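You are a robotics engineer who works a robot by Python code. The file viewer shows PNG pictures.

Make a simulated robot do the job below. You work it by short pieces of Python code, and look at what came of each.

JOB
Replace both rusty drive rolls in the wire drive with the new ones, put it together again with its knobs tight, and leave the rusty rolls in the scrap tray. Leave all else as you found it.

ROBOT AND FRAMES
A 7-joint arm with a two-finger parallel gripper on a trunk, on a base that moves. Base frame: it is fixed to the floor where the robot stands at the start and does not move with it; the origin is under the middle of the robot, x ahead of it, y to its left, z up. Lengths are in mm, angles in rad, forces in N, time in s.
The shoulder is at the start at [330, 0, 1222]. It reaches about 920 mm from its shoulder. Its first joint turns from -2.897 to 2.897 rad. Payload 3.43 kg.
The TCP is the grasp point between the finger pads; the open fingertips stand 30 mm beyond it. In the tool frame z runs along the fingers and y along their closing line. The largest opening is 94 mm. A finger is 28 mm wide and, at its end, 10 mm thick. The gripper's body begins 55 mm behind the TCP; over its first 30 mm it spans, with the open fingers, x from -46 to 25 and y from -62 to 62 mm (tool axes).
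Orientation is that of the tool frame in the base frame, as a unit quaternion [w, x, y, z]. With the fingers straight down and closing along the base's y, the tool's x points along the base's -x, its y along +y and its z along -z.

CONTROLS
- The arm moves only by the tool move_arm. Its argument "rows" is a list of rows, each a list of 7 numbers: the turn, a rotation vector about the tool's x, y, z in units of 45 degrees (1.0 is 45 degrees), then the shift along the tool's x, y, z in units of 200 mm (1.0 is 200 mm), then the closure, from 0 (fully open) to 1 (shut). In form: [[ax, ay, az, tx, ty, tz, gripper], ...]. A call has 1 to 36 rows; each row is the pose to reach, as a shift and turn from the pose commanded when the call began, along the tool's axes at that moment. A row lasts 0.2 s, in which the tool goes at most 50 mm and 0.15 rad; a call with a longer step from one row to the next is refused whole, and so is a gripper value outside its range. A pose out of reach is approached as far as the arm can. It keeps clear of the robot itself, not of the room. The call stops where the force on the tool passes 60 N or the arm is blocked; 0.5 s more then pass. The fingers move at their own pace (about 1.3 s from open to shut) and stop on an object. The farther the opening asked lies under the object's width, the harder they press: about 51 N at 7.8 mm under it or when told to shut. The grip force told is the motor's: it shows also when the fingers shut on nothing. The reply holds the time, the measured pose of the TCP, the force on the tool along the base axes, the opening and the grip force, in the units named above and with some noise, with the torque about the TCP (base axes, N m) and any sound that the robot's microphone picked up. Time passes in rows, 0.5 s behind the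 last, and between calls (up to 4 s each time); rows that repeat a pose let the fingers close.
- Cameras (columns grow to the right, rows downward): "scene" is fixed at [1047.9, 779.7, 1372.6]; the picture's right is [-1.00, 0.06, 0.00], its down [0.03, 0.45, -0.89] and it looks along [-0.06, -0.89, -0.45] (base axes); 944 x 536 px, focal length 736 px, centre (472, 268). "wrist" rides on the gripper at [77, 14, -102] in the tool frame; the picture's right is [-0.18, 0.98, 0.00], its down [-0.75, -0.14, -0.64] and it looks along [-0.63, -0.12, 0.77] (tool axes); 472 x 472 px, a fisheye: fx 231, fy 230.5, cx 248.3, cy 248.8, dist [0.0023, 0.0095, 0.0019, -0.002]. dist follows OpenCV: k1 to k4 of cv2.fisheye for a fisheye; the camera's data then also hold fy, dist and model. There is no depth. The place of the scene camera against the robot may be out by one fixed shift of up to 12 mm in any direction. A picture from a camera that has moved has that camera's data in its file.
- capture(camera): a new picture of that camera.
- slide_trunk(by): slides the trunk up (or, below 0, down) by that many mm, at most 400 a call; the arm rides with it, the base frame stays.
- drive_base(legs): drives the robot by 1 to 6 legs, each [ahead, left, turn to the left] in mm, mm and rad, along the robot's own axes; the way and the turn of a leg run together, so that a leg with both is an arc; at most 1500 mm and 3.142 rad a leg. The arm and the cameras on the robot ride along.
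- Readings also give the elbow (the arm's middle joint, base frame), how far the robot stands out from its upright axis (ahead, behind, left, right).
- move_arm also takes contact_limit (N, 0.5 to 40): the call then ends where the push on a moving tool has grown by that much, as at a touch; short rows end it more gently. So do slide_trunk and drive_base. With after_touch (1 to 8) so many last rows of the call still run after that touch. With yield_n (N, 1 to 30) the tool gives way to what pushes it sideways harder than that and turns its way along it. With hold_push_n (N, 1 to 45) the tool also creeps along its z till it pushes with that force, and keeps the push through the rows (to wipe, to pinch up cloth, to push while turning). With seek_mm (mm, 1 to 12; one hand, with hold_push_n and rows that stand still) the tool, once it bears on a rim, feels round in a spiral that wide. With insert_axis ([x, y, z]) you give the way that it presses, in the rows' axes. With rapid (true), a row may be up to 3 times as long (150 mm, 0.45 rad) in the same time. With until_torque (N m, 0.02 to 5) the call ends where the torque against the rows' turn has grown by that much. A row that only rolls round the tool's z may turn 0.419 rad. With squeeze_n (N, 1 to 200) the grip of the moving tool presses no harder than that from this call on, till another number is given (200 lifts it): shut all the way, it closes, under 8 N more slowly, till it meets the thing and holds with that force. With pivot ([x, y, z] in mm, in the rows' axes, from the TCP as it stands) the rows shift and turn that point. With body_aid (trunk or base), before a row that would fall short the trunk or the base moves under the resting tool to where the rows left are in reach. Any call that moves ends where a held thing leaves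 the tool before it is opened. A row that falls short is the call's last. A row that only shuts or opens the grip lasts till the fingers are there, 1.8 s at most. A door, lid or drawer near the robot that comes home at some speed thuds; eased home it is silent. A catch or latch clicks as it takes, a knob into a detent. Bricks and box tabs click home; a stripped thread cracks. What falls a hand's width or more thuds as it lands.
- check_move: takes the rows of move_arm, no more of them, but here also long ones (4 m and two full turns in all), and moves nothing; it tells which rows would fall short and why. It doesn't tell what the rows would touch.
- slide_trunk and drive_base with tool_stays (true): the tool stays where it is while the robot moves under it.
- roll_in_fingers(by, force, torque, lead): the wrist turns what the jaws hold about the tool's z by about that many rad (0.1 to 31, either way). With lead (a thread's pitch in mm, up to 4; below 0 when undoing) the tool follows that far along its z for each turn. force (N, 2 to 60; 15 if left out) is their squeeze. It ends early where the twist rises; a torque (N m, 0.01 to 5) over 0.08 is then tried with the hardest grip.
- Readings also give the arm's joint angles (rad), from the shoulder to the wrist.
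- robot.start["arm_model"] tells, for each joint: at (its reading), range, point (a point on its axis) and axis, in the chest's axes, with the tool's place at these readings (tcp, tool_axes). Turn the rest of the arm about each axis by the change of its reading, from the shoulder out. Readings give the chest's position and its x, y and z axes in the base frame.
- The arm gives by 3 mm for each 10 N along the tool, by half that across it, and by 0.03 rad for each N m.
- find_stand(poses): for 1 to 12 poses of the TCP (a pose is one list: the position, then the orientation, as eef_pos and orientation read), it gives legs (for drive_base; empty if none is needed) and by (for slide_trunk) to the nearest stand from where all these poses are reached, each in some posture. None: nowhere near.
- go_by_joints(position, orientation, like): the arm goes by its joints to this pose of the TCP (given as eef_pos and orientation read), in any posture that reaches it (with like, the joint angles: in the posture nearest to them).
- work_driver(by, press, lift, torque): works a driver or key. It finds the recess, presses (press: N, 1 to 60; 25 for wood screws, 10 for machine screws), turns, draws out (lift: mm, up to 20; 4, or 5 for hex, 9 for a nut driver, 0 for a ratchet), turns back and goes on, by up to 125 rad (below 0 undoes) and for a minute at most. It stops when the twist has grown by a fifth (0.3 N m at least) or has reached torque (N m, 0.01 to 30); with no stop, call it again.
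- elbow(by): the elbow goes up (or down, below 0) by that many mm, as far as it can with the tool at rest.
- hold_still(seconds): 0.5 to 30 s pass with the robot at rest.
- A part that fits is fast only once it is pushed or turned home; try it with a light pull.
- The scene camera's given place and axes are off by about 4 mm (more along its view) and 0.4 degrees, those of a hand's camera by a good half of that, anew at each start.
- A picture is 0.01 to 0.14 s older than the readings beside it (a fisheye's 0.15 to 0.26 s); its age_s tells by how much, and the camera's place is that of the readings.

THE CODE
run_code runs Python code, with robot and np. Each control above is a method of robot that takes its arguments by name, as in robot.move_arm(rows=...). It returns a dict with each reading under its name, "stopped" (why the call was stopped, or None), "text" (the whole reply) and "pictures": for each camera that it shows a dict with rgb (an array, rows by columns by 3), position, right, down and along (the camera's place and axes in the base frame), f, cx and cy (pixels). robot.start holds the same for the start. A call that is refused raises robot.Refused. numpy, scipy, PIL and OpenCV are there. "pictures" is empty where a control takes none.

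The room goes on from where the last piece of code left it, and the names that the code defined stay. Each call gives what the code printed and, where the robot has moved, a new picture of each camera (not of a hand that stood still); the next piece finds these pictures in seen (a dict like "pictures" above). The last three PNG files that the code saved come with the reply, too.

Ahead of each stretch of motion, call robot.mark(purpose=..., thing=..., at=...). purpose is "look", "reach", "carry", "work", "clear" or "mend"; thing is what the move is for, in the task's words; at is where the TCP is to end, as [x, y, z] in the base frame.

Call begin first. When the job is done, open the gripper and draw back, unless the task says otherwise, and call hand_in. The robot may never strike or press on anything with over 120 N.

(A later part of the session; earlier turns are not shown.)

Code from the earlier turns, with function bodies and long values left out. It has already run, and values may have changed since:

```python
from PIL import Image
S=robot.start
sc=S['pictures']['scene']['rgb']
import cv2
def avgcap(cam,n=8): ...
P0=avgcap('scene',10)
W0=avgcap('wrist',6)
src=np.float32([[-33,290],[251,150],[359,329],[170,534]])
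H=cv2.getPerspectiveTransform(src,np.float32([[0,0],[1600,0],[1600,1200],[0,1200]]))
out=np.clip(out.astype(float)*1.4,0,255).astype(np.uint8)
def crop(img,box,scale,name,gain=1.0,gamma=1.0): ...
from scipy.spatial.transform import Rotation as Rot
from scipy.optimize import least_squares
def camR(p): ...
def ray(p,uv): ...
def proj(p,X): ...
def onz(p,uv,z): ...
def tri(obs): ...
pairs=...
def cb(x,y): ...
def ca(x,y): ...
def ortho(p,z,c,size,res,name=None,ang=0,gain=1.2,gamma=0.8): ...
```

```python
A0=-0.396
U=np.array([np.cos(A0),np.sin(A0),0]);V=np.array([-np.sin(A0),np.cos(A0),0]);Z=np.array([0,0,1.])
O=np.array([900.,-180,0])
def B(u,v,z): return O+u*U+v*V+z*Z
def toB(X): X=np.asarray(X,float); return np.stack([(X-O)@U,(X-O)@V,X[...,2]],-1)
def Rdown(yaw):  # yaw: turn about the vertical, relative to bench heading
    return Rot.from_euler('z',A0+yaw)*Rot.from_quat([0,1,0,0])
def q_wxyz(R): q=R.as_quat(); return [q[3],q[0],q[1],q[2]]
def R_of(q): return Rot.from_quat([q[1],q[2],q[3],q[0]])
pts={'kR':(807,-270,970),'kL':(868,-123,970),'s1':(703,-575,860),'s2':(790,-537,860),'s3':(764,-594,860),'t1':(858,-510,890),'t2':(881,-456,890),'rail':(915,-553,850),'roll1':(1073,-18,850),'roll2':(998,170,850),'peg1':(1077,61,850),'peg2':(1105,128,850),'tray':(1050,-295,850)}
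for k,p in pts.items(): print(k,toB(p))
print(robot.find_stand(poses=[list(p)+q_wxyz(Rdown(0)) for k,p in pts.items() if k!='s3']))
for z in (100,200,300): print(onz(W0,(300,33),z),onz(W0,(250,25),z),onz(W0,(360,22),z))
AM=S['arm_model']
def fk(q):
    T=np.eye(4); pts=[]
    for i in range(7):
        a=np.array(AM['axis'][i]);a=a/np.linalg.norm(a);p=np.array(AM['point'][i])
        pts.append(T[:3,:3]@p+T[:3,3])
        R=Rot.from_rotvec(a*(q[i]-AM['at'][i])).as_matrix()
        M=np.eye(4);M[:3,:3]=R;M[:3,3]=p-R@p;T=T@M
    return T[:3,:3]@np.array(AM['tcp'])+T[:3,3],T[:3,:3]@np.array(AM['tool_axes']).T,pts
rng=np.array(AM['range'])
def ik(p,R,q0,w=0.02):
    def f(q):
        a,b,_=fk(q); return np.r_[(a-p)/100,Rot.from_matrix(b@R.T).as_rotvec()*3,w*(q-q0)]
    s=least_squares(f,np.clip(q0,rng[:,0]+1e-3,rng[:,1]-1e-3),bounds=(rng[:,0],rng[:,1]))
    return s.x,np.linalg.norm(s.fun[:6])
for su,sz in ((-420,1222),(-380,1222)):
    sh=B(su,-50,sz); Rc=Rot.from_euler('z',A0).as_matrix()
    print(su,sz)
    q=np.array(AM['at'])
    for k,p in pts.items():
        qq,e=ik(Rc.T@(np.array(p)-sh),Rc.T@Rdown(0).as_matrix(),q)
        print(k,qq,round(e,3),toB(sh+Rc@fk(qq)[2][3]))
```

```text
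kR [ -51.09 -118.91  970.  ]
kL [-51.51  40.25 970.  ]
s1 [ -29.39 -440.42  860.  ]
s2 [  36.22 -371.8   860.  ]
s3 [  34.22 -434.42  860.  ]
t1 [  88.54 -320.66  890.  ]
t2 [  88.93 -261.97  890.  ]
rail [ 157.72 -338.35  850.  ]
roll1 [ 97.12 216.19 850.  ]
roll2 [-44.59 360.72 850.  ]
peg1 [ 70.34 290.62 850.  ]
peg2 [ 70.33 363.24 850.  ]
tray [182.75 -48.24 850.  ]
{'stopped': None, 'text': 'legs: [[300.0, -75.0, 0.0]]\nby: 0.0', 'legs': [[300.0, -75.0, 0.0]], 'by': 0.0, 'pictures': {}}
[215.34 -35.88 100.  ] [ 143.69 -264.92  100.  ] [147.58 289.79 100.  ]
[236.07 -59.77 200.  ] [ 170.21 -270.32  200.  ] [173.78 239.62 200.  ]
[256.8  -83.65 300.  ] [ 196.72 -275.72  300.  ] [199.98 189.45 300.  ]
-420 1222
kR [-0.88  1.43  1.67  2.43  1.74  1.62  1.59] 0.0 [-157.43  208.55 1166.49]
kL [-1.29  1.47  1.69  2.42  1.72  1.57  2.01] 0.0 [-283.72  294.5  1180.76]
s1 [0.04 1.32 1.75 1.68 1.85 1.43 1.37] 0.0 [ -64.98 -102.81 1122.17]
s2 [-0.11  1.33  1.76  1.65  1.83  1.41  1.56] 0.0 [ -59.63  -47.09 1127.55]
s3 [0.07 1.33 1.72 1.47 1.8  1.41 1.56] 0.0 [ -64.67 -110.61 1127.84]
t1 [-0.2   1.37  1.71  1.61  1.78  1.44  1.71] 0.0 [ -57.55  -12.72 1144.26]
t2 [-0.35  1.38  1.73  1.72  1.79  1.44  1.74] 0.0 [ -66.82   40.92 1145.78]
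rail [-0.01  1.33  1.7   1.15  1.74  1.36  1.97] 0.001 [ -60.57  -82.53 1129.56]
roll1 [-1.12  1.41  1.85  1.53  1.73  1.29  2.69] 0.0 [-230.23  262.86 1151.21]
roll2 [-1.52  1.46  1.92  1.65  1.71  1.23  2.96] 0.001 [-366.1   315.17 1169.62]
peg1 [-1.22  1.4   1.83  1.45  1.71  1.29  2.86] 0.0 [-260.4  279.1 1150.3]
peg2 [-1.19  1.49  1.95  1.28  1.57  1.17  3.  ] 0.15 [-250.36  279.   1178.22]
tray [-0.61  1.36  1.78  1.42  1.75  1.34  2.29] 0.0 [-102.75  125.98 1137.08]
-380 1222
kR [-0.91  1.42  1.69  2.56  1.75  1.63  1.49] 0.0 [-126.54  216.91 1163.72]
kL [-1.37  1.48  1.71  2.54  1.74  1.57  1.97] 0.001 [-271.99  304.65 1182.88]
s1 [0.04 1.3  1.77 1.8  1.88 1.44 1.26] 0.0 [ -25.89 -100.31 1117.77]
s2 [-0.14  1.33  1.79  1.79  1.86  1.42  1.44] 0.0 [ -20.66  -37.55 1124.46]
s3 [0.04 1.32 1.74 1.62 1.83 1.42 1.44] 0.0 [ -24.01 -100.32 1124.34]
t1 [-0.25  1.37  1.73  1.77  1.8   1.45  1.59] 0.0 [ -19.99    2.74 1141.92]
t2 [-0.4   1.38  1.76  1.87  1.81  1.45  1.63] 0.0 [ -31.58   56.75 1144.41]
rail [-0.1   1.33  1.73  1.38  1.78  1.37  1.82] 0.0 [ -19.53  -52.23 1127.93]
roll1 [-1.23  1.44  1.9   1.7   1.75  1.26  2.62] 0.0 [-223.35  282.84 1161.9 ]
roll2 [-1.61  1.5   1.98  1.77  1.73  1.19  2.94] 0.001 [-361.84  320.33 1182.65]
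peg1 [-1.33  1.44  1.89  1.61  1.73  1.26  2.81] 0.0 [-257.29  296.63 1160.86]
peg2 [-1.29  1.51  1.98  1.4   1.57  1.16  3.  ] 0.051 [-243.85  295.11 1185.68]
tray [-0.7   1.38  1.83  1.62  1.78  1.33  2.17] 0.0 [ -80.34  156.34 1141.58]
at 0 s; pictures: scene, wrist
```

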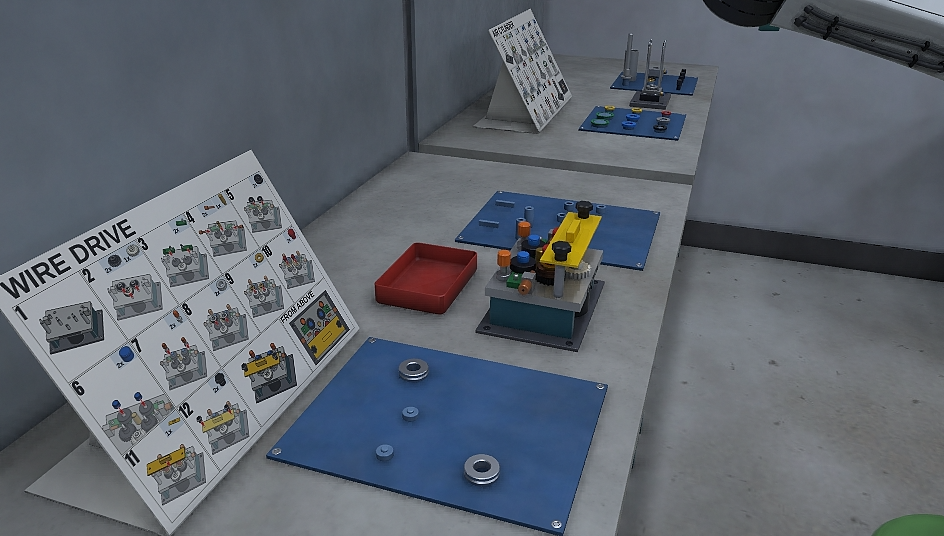

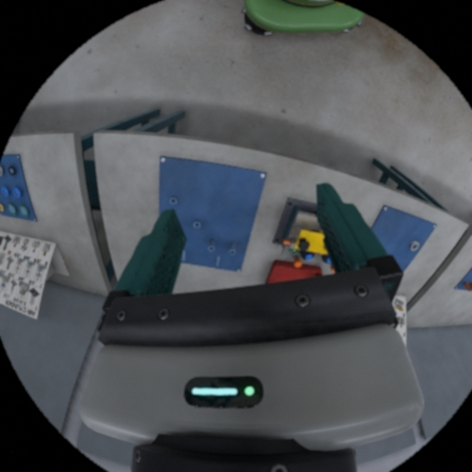

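```python
from scipy.spatial.transform import Slerp
LOG=[]; VIEWS={}
st={'p':np.array(S['eef_pos']),'R':R_of(S['orientation']),'g':0.0,'last':S}
def show(r,extra=True):
    p=np.array(r['eef_pos']);R=R_of(r['orientation'])
    e=(R*Rdown(0).inv()).as_rotvec()
    print(f"t={r['clock']} B={toB(p)} rot={np.round(e,3).tolist()} F={r['ft_force']} T={r['torque']} w={r['gripper_width']} gf={r['finger_force']} stop={r['stopped']}")
    if extra:
        known=('clock','eef_pos','orientation','ft_force','torque','gripper_width','finger_force','elbow','trunk','robot x','stands','chest')
        for l in r['text'].split('\n'):
            if not l.startswith(known): print('   ',l)
def sync(r):
    st['p']=np.array(r['eef_pos'],float);st['R']=R_of(r['orientation']);st['last']=r
robot.mark(purpose='reach',thing='black knob of the wire drive',at=[703,-405,1238])
r=robot.drive_base(legs=[[154,-60,0]])
print(r['text']);sync(r)
```

```text
clock: 2.1
eef_pos: [706.6, -406.1, 1238.0]
orientation: [0.0, 0.001, 1.0, 0.0]
ft_force: [0.6, 0.8, 0.4]
torque: [0.01, 0.0, -0.02]
gripper_width: 93.9
finger_force: 0.1
joint angles: [0.077, 1.759, 1.007, 2.112, 1.093, 1.93, 0.808]
elbow: [843.5, -121.5, 1312.7]
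trunk travel left (down, up): [-417.0, 193.0]
robot x, y, heading: [159.4, -61.8, 0.002]
stands out: [763.0, 450.0, 339.0, 408.0]
chest position: [487.5, -60.2, 1221.8]
chest axes: [[1.0, -0.0018, -0.0003], [0.0018, 1.0, 0.0001], [0.0003, -0.0001, 1.0]]
at 2 s; pictures: scene, wrist
```

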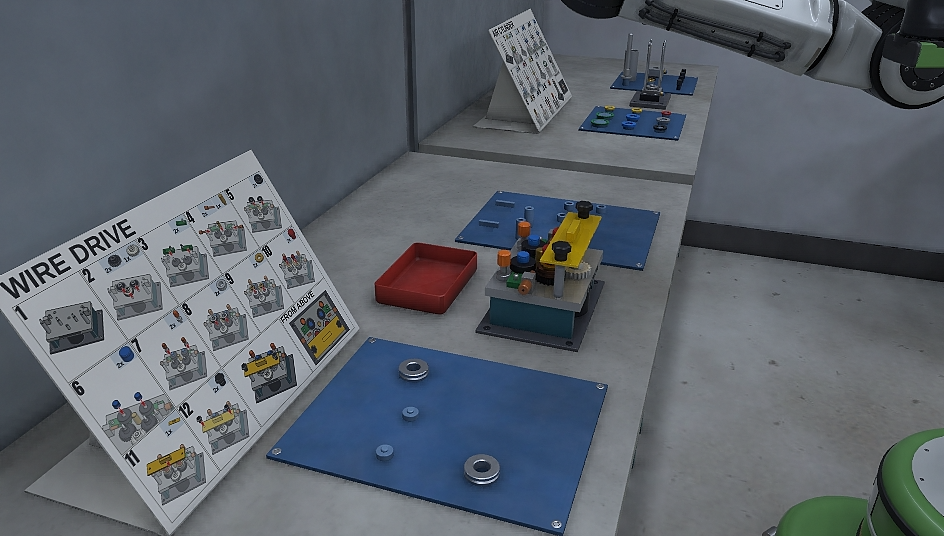

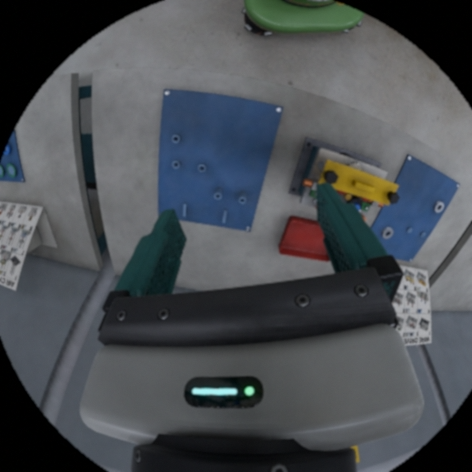

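```python
def snap(name,cam='wrist',n=5):
    ims=[];ps=[];qs=[];cp=[];cr=[]
    for i in range(n):
        r=robot.capture(camera=cam); p=r['pictures'][cam]; ims.append(p['rgb'].astype(np.float32))
        cp.append(p['position']);cr.append([p['right'],p['down'],p['along']])
        if 'eef_pos' in r: ps.append(r['eef_pos']);qs.append(r['orientation'])
    p=dict(p); p['rgb']=np.clip(np.mean(ims,0)+.5,0,255).astype(np.uint8)
    p['position']=np.mean(cp,0); p['right'],p['down'],p['along']=np.mean(cr,0); p['cp']=np.array(cp)
    p['eef']=ps;p['quat']=qs;p['lastr']={k:v for k,v in r.items() if k!='pictures'}
    VIEWS[name]=p; return p
W1=snap('W1'); print(W1['cp'],W1['eef'],W1['lastr'])
ortho(W1,810,B(0,-100,0),1000,0.8,'a.png',A0)
```

```text
[[ 628.3 -391.8 1339.8]
 [ 628.3 -391.8 1339.8]
 [ 628.3 -391.8 1339.8]
 [ 628.3 -391.8 1339.8]
 [ 628.3 -391.8 1339.8]] [] {'stopped': None, 'text': 'taken', 'taken': ''}
at 2 s; pictures: a.png
```

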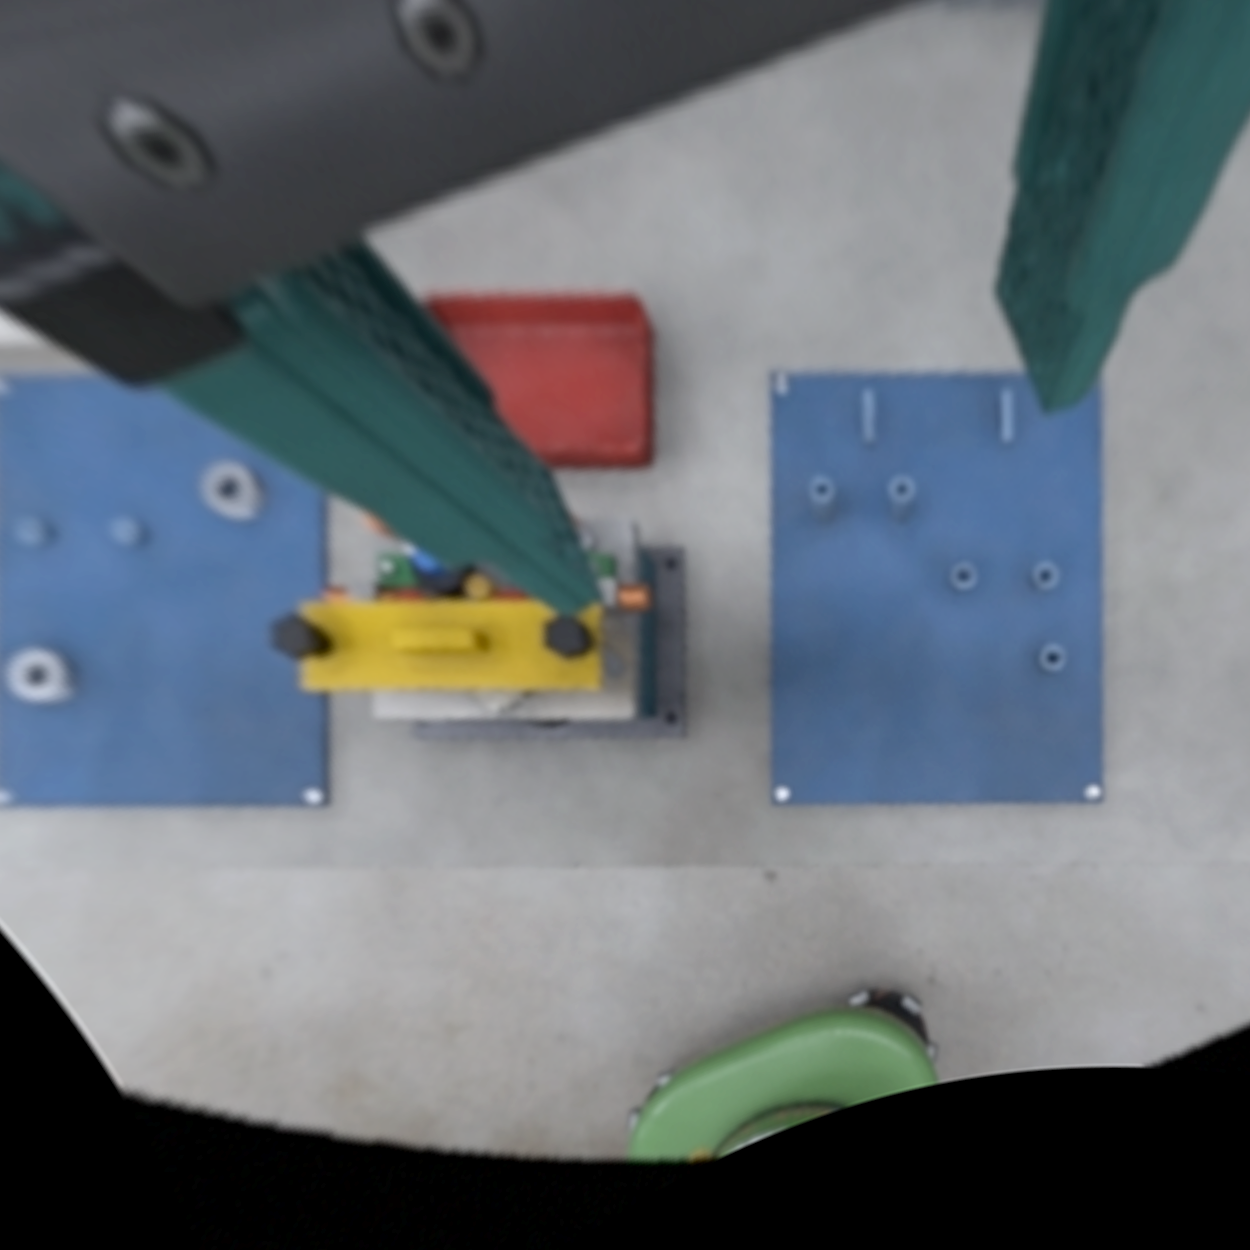

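```python
def G(w): return float(np.clip(1-w/94.0,0,1))
def row_of(p,R,g,p0=None,R0=None):
    p0=st['p'] if p0 is None else p0; R0=st['R'] if R0 is None else R0
    return list((R0.inv()*R).as_rotvec()/(np.pi/4))+list(R0.inv().apply(np.asarray(p,float)-p0)/200)+[float(g)]
def path_pts(P,rad=40):
    # polyline with rounded corners -> dense points
    P=[np.asarray(p,float) for p in P]; out=[P[0]]
    for i in range(1,len(P)-1):
        a,b,c=P[i-1],P[i],P[i+1]; la=np.linalg.norm(b-a);lc=np.linalg.norm(c-b)
        ra=min(rad,la*(0.5 if i>1 else 0.6)); rc=min(rad,lc*(0.5 if i<len(P)-2 else 0.6))
        s=b+(a-b)/max(la,1e-9)*ra; e=b+(c-b)/max(lc,1e-9)*rc
        for t in np.linspace(0,1,15): out.append((1-t)**2*s+2*t*(1-t)*b+t*t*e)
    out.append(P[-1]); return np.array(out)
def plan(p,R=None,g=None,via=(),step=40,rstep=0.12,rad=40,n=None,rspan=(0,1),gspan=(0,1)):
    R=st['R'] if R is None else R; g=st['g'] if g is None else g
    D=path_pts([st['p']]+list(via)+[p],rad); s=np.r_[0,np.cumsum(np.linalg.norm(np.diff(D,axis=0),axis=1))]; L=s[-1]
    rv=(R*st['R'].inv()).as_rotvec(); ang=np.linalg.norm(rv)/(rspan[1]-rspan[0])
    def prof(n):
        t=(np.arange(n)+0.5)/n; v=np.minimum(1,np.minimum(t,1-t)/0.3); v=np.sin(v*np.pi/2); return np.cumsum(v)/v.sum(),v.max()/v.sum()
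    if n is None:
        n=1
        while prof(n)[1]*L>step or prof(n)[1]*ang>rstep: n+=1
    f=prof(n)[0]; rows=[]
    for x in f:
        q=np.array([np.interp(x*L,s,D[:,k]) for k in range(3)]) if L>1e-6 else np.asarray(p,float)
        xr=np.clip((x-rspan[0])/(rspan[1]-rspan[0]),0,1); xg=np.clip((x-gspan[0])/(gspan[1]-gspan[0]),0,1)
        rows.append(row_of(q,Rot.from_rotvec(rv*xr)*st['R'],st['g']+(g-st['g'])*xg))
    return rows,R,g
def goto(p,R=None,g=None,via=(),step=40,rstep=0.12,rad=40,n=None,rspan=(0,1),gspan=(0,1),tail=0,check=False,**kw):
    rows,R,g=plan(p,R,g,via,step,rstep,rad,n,rspan,gspan); rows+= [rows[-1]]*tail
    if check:
        c=robot.check_move(rows=rows); print(len(rows),c['text']); return c
    r=robot.move_arm(rows=rows,**kw); st['g']=g; st['last']=r
    if r['stopped'] or any(k in kw for k in('hold_push_n','yield_n')): sync(r)
    else: st['p']=np.array(p,float); st['R']=R
    show(r); print('    err',toB(r['eef_pos'])-toB(p)); LOG.append({k:v for k,v in r.items() if k!='pictures'}); return r
def snap(name,cam='wrist',n=4):
    ims=[]
    for i in range(n):
        r=robot.capture(camera=cam); p=r['pictures'][cam]; ims.append(p['rgb'].astype(np.float32))
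    p=dict(p); p['rgb']=np.clip(np.mean(ims,0)+.5,0,255).astype(np.uint8)
    p['read']={k:v for k,v in st['last'].items() if k!='pictures'}
    VIEWS[name]=p; return p
tgt=B(-51,-119,1030)
goto(tgt,Rdown(0),G(52),check=True)
robot.mark(purpose='reach',thing='right black knob',at=tgt.tolist())
r=goto(tgt,Rdown(0),G(52))
W2=snap('W2'); crop(W2['rgb'],(120,60,420,310),5,'a.png',1.2,0.8)
```

```text
9 every row is in reach
t=4.6 B=[ -52.58 -121.05 1029.8 ] rot=[-0.003, 0.005, 0.002] F=[-0.1, 0.2, -0.9] T=[-0.03, -0.04, 0.03] w=57.2 gf=0.1 stop=None
    joint angles: [-0.463, 1.56, 1.517, 2.421, 1.534, 1.611, 1.576]
    joints allow a turn about the tool's z of: [1.396, -4.538]
    err [-1.58 -2.05 -0.2 ]
at 5 s; pictures: scene, wrist, a.png
```

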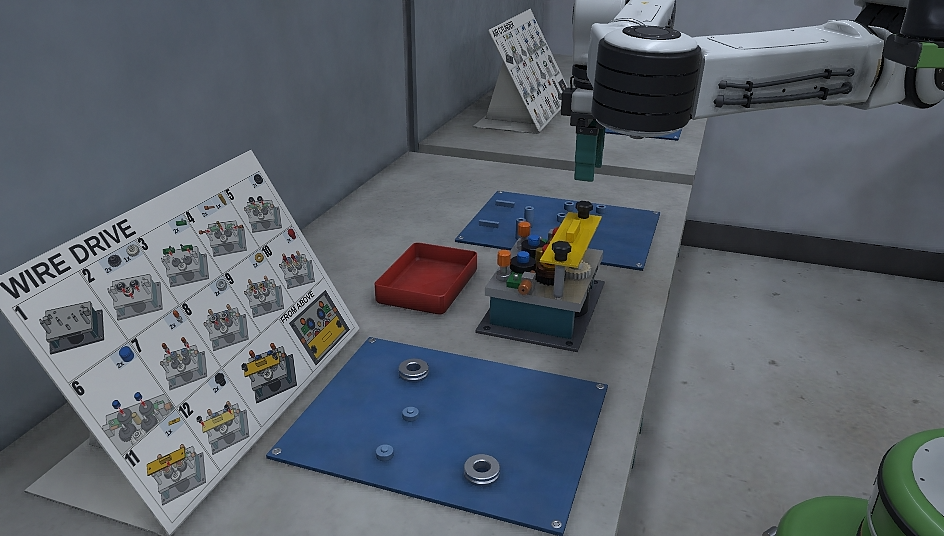

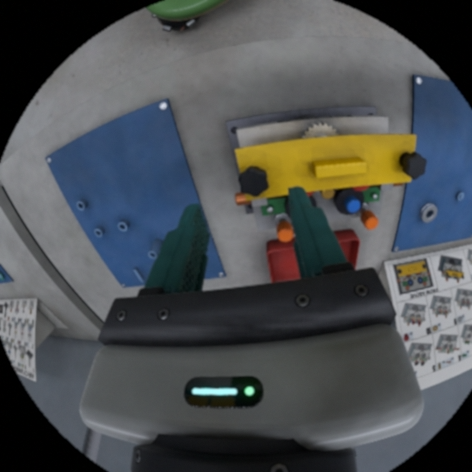

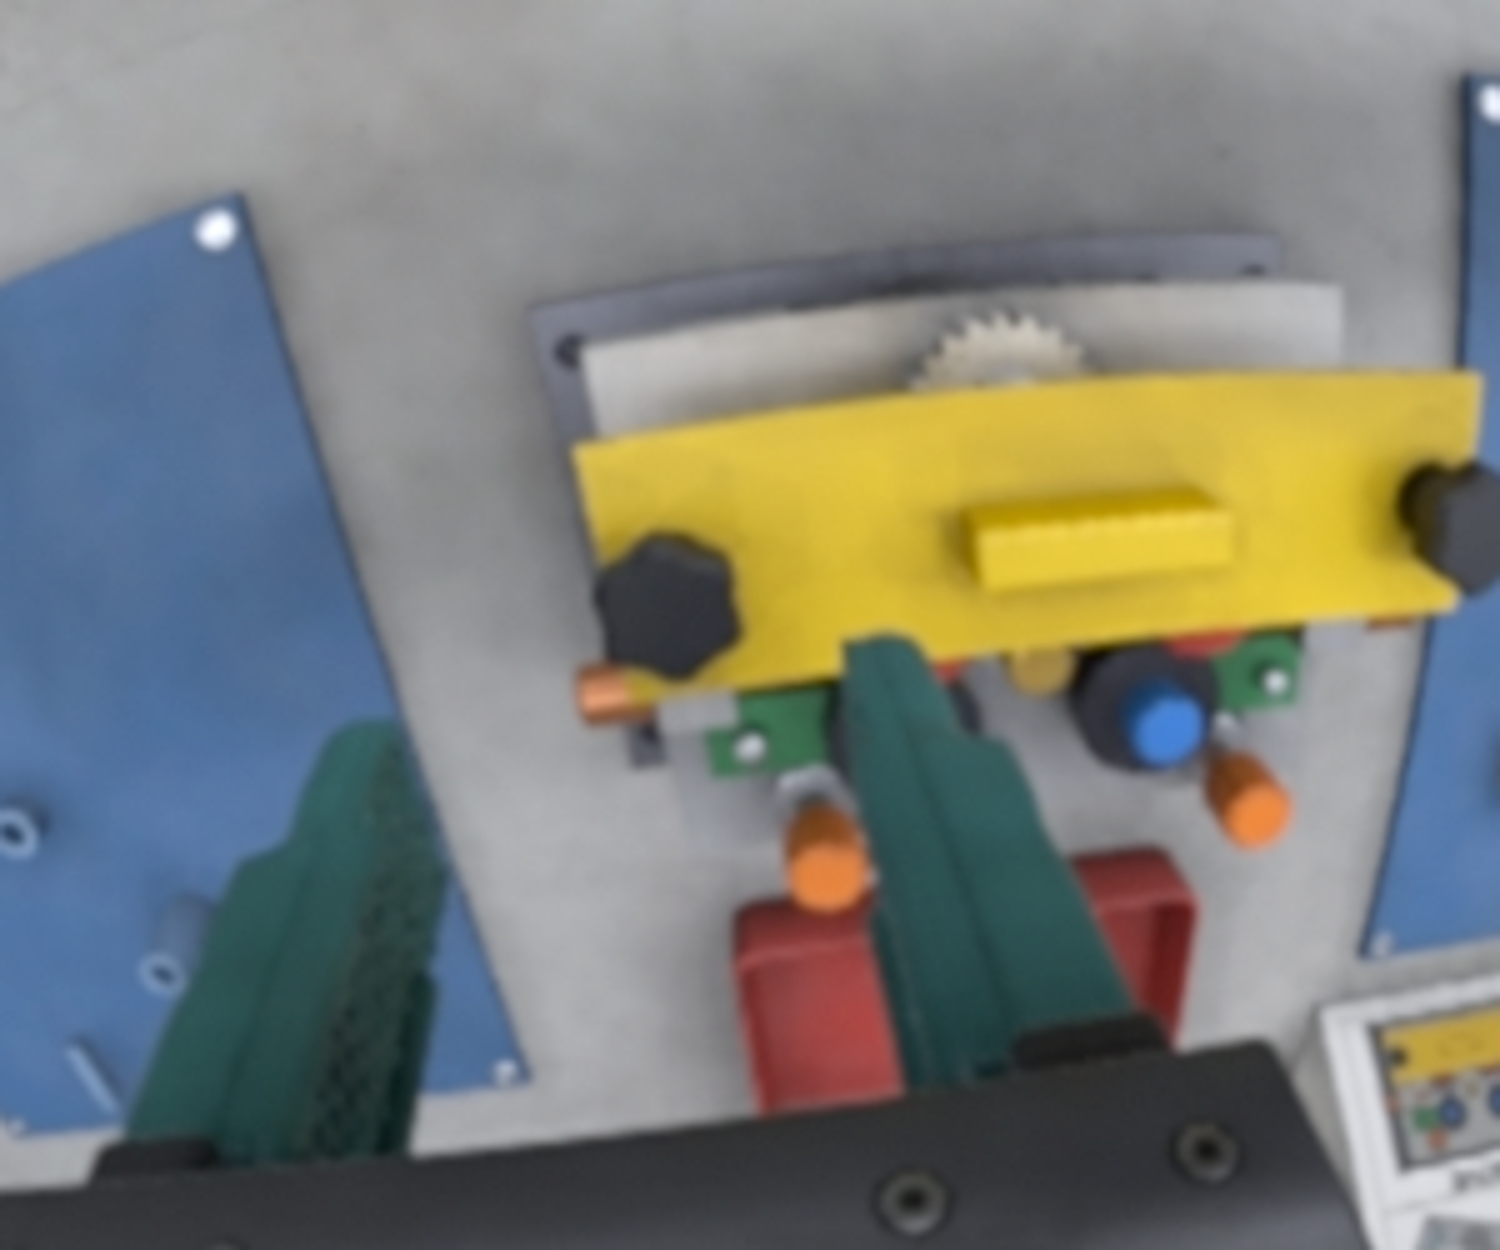

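```python
def toolpose_from_read(rd): return np.array(rd['eef_pos']),R_of(rd['orientation'])
W0['read']=S; 
for nm,p in (('W0',W0),('W2',W2)):
    tp,tR=toolpose_from_read(p['read'])
    print(nm,tR.inv().apply(p['position']-tp),np.round((tR.inv().as_matrix()@camR(p)).T,4).tolist())
MR=R_of(S['orientation']).inv().as_matrix()@camR(W0); Mp=np.array([77.,14,-102])
TC=dict(W0); TC['position']=Mp; TC['right'],TC['down'],TC['along']=MR.T
def overlay(p,polys,box,scale,name,cam=None,gain=1.2,gamma=0.7,pts=()):
    cam=p if cam is None else cam
    im=(255*np.clip(p['rgb']*gain/255,0,1)**gamma).astype(np.uint8)
    im=np.array(Image.fromarray(im).crop(box).resize((int((box[2]-box[0])*scale),int((box[3]-box[1])*scale)),Image.BICUBIC))
    cols=[(255,0,0),(0,255,0),(255,0,255),(0,255,255),(255,255,0),(255,255,255)]
    for i,P in enumerate(polys):
        uv=(proj(cam,np.array(P))-np.array(box[:2]))*scale-0.5
        cv2.polylines(im,[np.round(uv*16).astype(np.int32)],False,cols[i%6],1,cv2.LINE_AA,4)
    for X in pts:
        uv=(proj(cam,np.array(X))-np.array(box[:2]))*scale-0.5
        cv2.drawMarker(im,tuple(np.round(uv).astype(int).tolist()),(255,0,0),cv2.MARKER_CROSS,12,1)
    if name: Image.fromarray(im).save(name)
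    return im
def seg(*P,n=12):
    return np.concatenate([np.linspace(P[i],P[i+1],n) for i in range(len(P)-1)])
def fingers(w):
    out=[]
    for s in(1,-1):
        y=s*w/2; y2=s*(w/2+10)
        out.append(seg([14,y,-30],[14,y,30],[-14,y,30],[-14,y,-30])); out.append(seg([14,y,30],[14,y2,30],[14,y2,0]))
    return out
overlay(W0,fingers(94),(100,160,420,320),5,'a.png',cam=TC)
overlay(W2,fingers(52),(100,160,420,320),5,'b.png',cam=TC)
P2=snap('P2','scene'); crop(P2['rgb'],(545,100,625,230),9,'c.png',1.2,0.7)
```

```text
W0 [  77.    12.7 -100.8] [[-0.1846, 0.9828, 0.0023], [-0.754, -0.1401, -0.6418], [-0.6304, -0.1203, 0.7669]]
W2 [  77.02   12.55 -102.32] [[-0.1832, 0.9831, -0.0006], [-0.7547, -0.141, -0.6407], [-0.63, -0.1169, 0.7678]]
at 5 s; pictures: a.png, b.png, c.png
```

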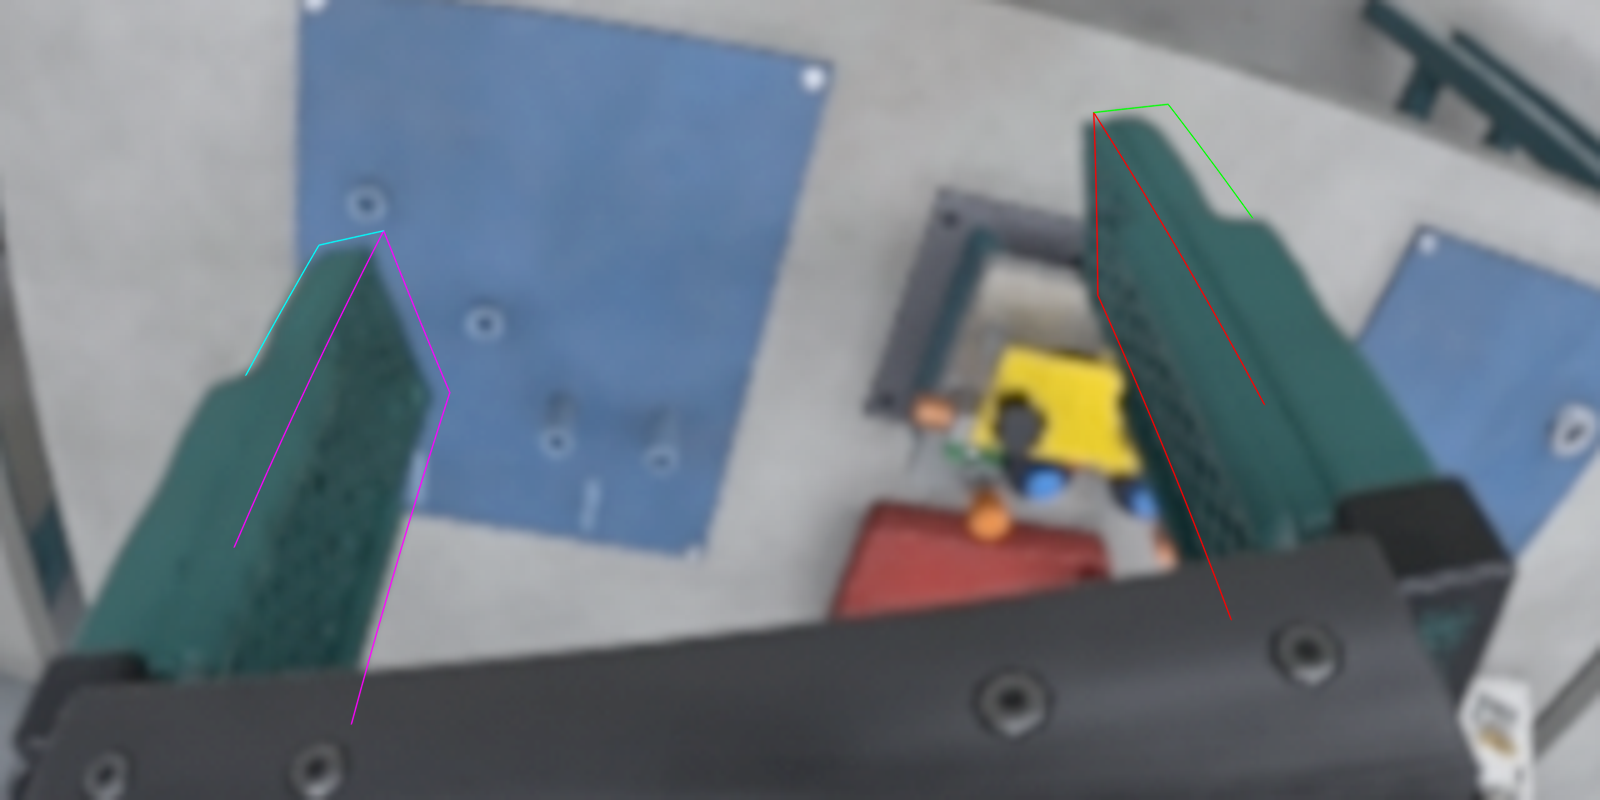

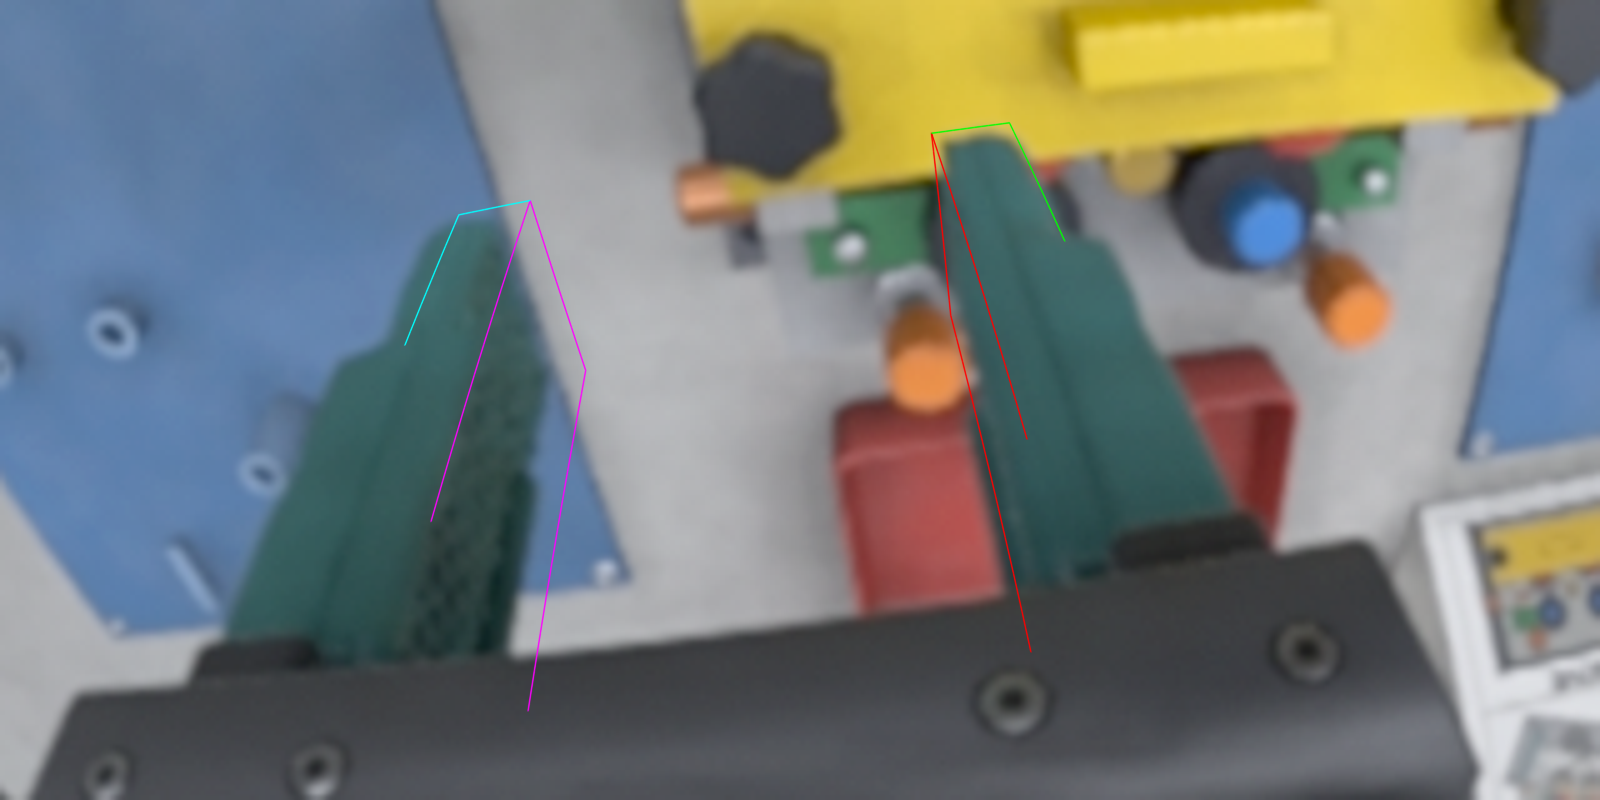

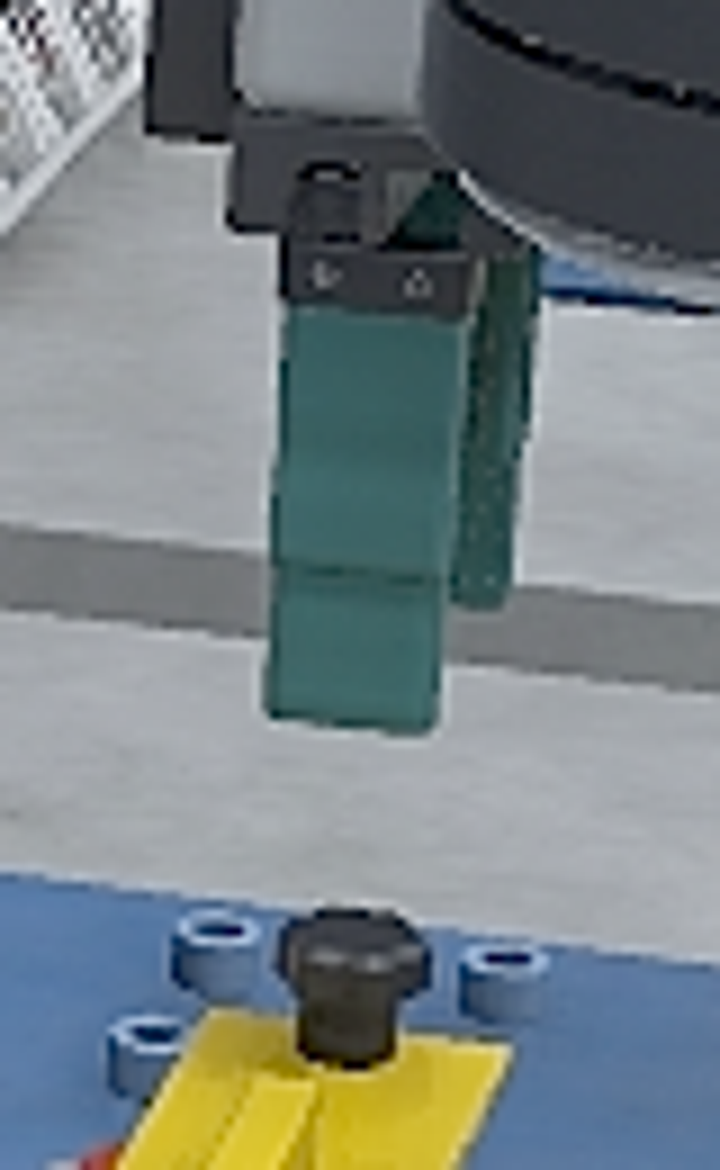

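```python
VIEWS['W0']=W0; VIEWS['P0']=P0
def opatch(p,c,size=50,res=0.125,gain=1.2,gamma=0.7,grid=10,label=None,circ=()):
    # c in bench coords (u,v,z); up = +u, left = +v
    im=ortho(p,c[2],B(c[0],c[1],0),size,res,None,A0,gain,gamma).copy(); n=im.shape[0]
    if grid:
        k=int(size/2/grid)
        for i in range(-k,k+1):
            for j in range(-k,k+1):
                cv2.drawMarker(im,(int(n/2+i*grid/res),int(n/2+j*grid/res)),(255,0,0) if i==j==0 else (0,255,0),cv2.MARKER_CROSS,9 if i==j==0 else 5,1)
    for rr in circ: cv2.circle(im,(int((n/2-.5)*16),int((n/2-.5)*16)),int(rr/res*16),(255,0,255),1,cv2.LINE_AA,4)
    if label: cv2.putText(im,label,(4,16),cv2.FONT_HERSHEY_SIMPLEX,0.5,(255,255,255),1,cv2.LINE_AA)
    return im
def sheet(ims,cols,name):
    h,w=ims[0].shape[:2]; rows=(len(ims)+cols-1)//cols; out=np.zeros((rows*h,cols*w,3),np.uint8)
    for i,im in enumerate(ims): out[i//cols*h:(i//cols+1)*h,i%cols*w:(i%cols+1)*w]=im
    Image.fromarray(out).save(name)
ims=[]
for c in [(-51,-119,944),(-51,40,944)]:
    for v in ('W0','W1','W2','P0'): ims.append(opatch(VIEWS[v],c,label=v+str(c),gamma=0.5))
sheet(ims,4,'a.png')
ims=[]
for c in [(-29,-440,815),(36,-372,815),(35,-435,815),(88,-320,842),(89,-262,842)]:
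    for v in ('W0','W1','W2','P0'): ims.append(opatch(VIEWS[v],c,40,label=v+str(c)))
sheet(ims,4,'b.png')
```

```text
at 5 s; pictures: a.png, b.png
```

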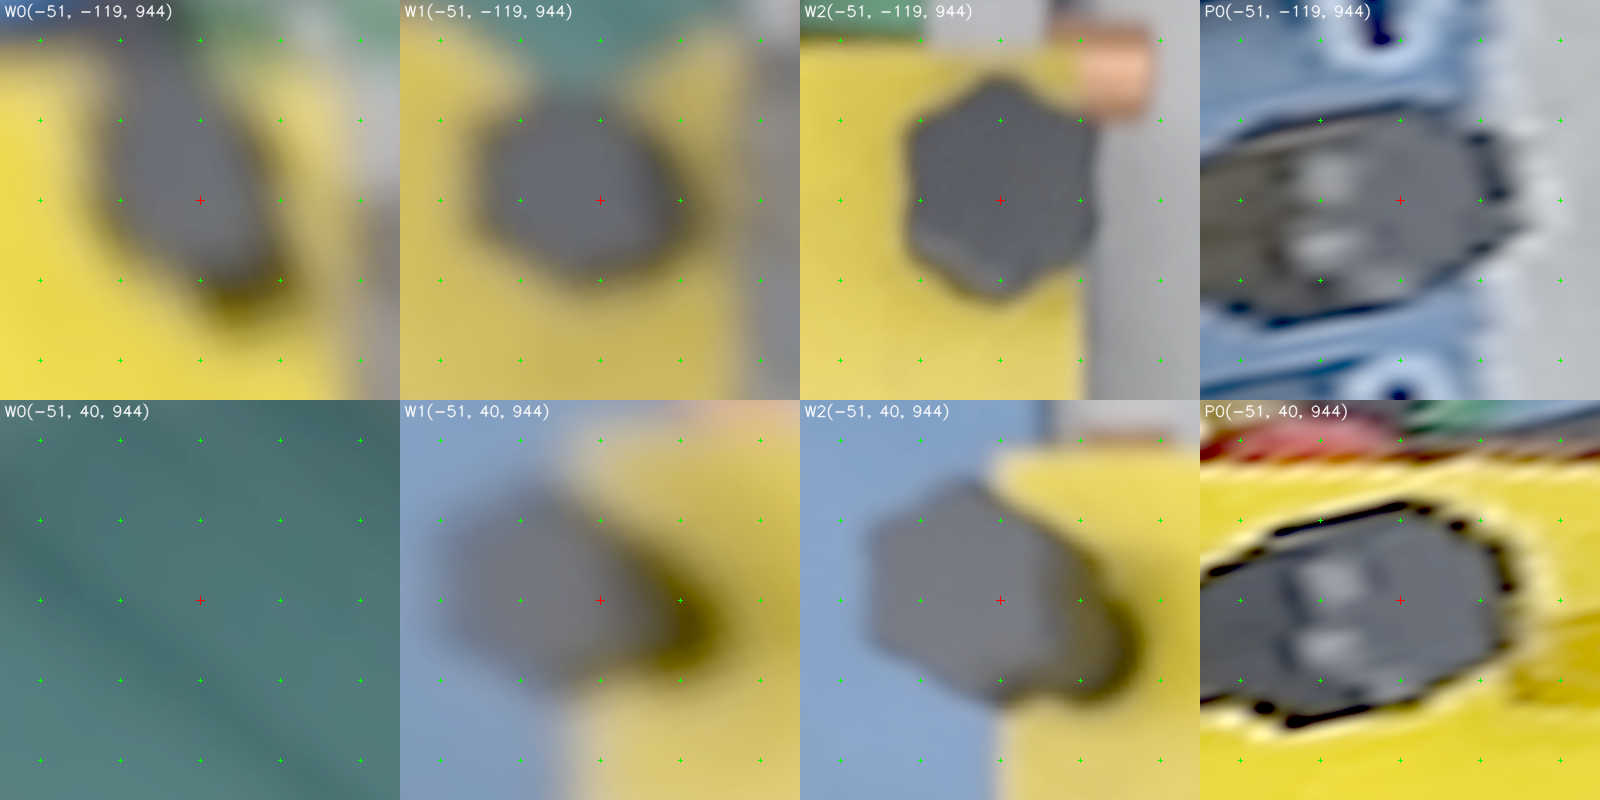

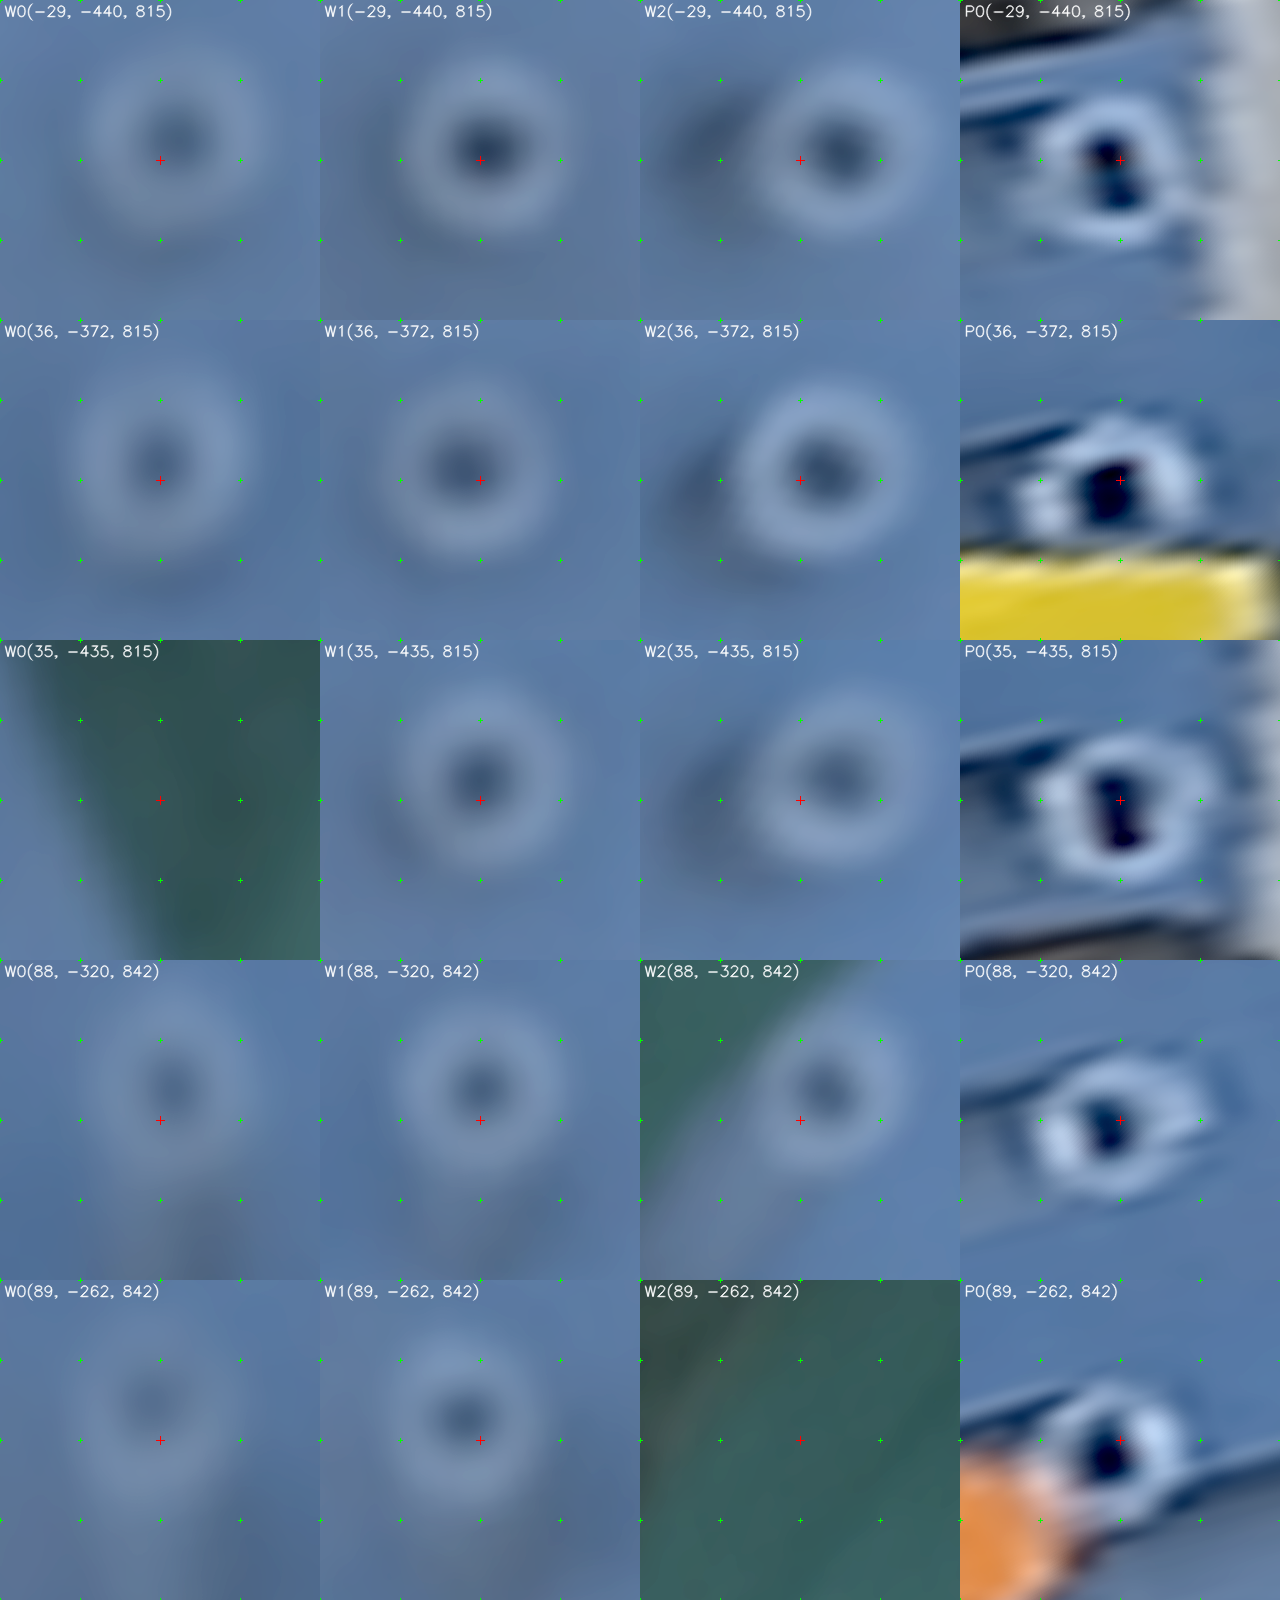

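```python
OBS={}  # (view,name)->uv
def pick(v,name,c,px,py,size,res=0.125):
    n=int(size/res); X=B(c[0]-(py-n/2)*res,c[1]-(px-n/2)*res,c[2]); OBS[(v,name)]=proj(VIEWS[v],X); return toB(X)
for nm,c,ps in [('s1',(-29,-440,815),{'W0':(176,138),'W1':(165,150),'W2':(202,152),'P0':(153,170)}),
 ('s2',(36,-372,815),{'W0':(161,139),'W1':(146,147),'W2':(184,152),'P0':(152,172)}),
 ('s3',(35,-435,815),{'W1':(163,140),'W2':(199,139),'P0':(160,172)}),
 ('t1',(88,-320,842),{'W0':(169,127),'W1':(161,128),'W2':(186,130),'P0':(155,166)}),
 ('t2',(89,-262,842),{'W0':(153,122),'W1':(146,138),'P0':(151,175)})]:
    for v,q in ps.items(): pick(v,nm,c,*q,40)
pick('W2','kR',(-51,-119,944),201,186,50); pick('W1','kR',(-51,-119,944),170,186,50); pick('P0','kR',(-51,-119,944),205,207,50)
pick('W2','kL',(-51,40,944),165,187,50); pick('W1','kL',(-51,40,944),140,185,50); pick('P0','kL',(-51,40,944),205,211,50)
scr={'m1':(-134,-478,805),'m2':(-134,-227,805),'m3':(193,-224,805),'m4':(193,-475,805),'n1':(-137,150,805),'n2':(-137,400,805),'n3':(193,148,805),'n4':(193,398,805)}
ims=[]
for k,c in scr.items():
    for v in ('W0','W1','W2','P0'): ims.append(opatch(VIEWS[v],c,25,label=v+k,gain=1,gamma=1))
sheet(ims,8,'a.png')
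cor={'c1':(-78,-130,921),'c2':(-24,-130,921),'c3':(-24,55,921),'c4':(-78,55,921),'orR':(38,-95,910),'orL':(38,15,910),'blL':(17,-10,902),'roll1':(99,212,826)}
ims=[]
for k,c in cor.items():
    for v in ('W0','W1','W2','P0'): ims.append(opatch(VIEWS[v],c,50,0.25,label=v+k,gain=1,gamma=0.8))
sheet(ims,8,'b.png')
```

```text
at 5 s; pictures: a.png, b.png
```

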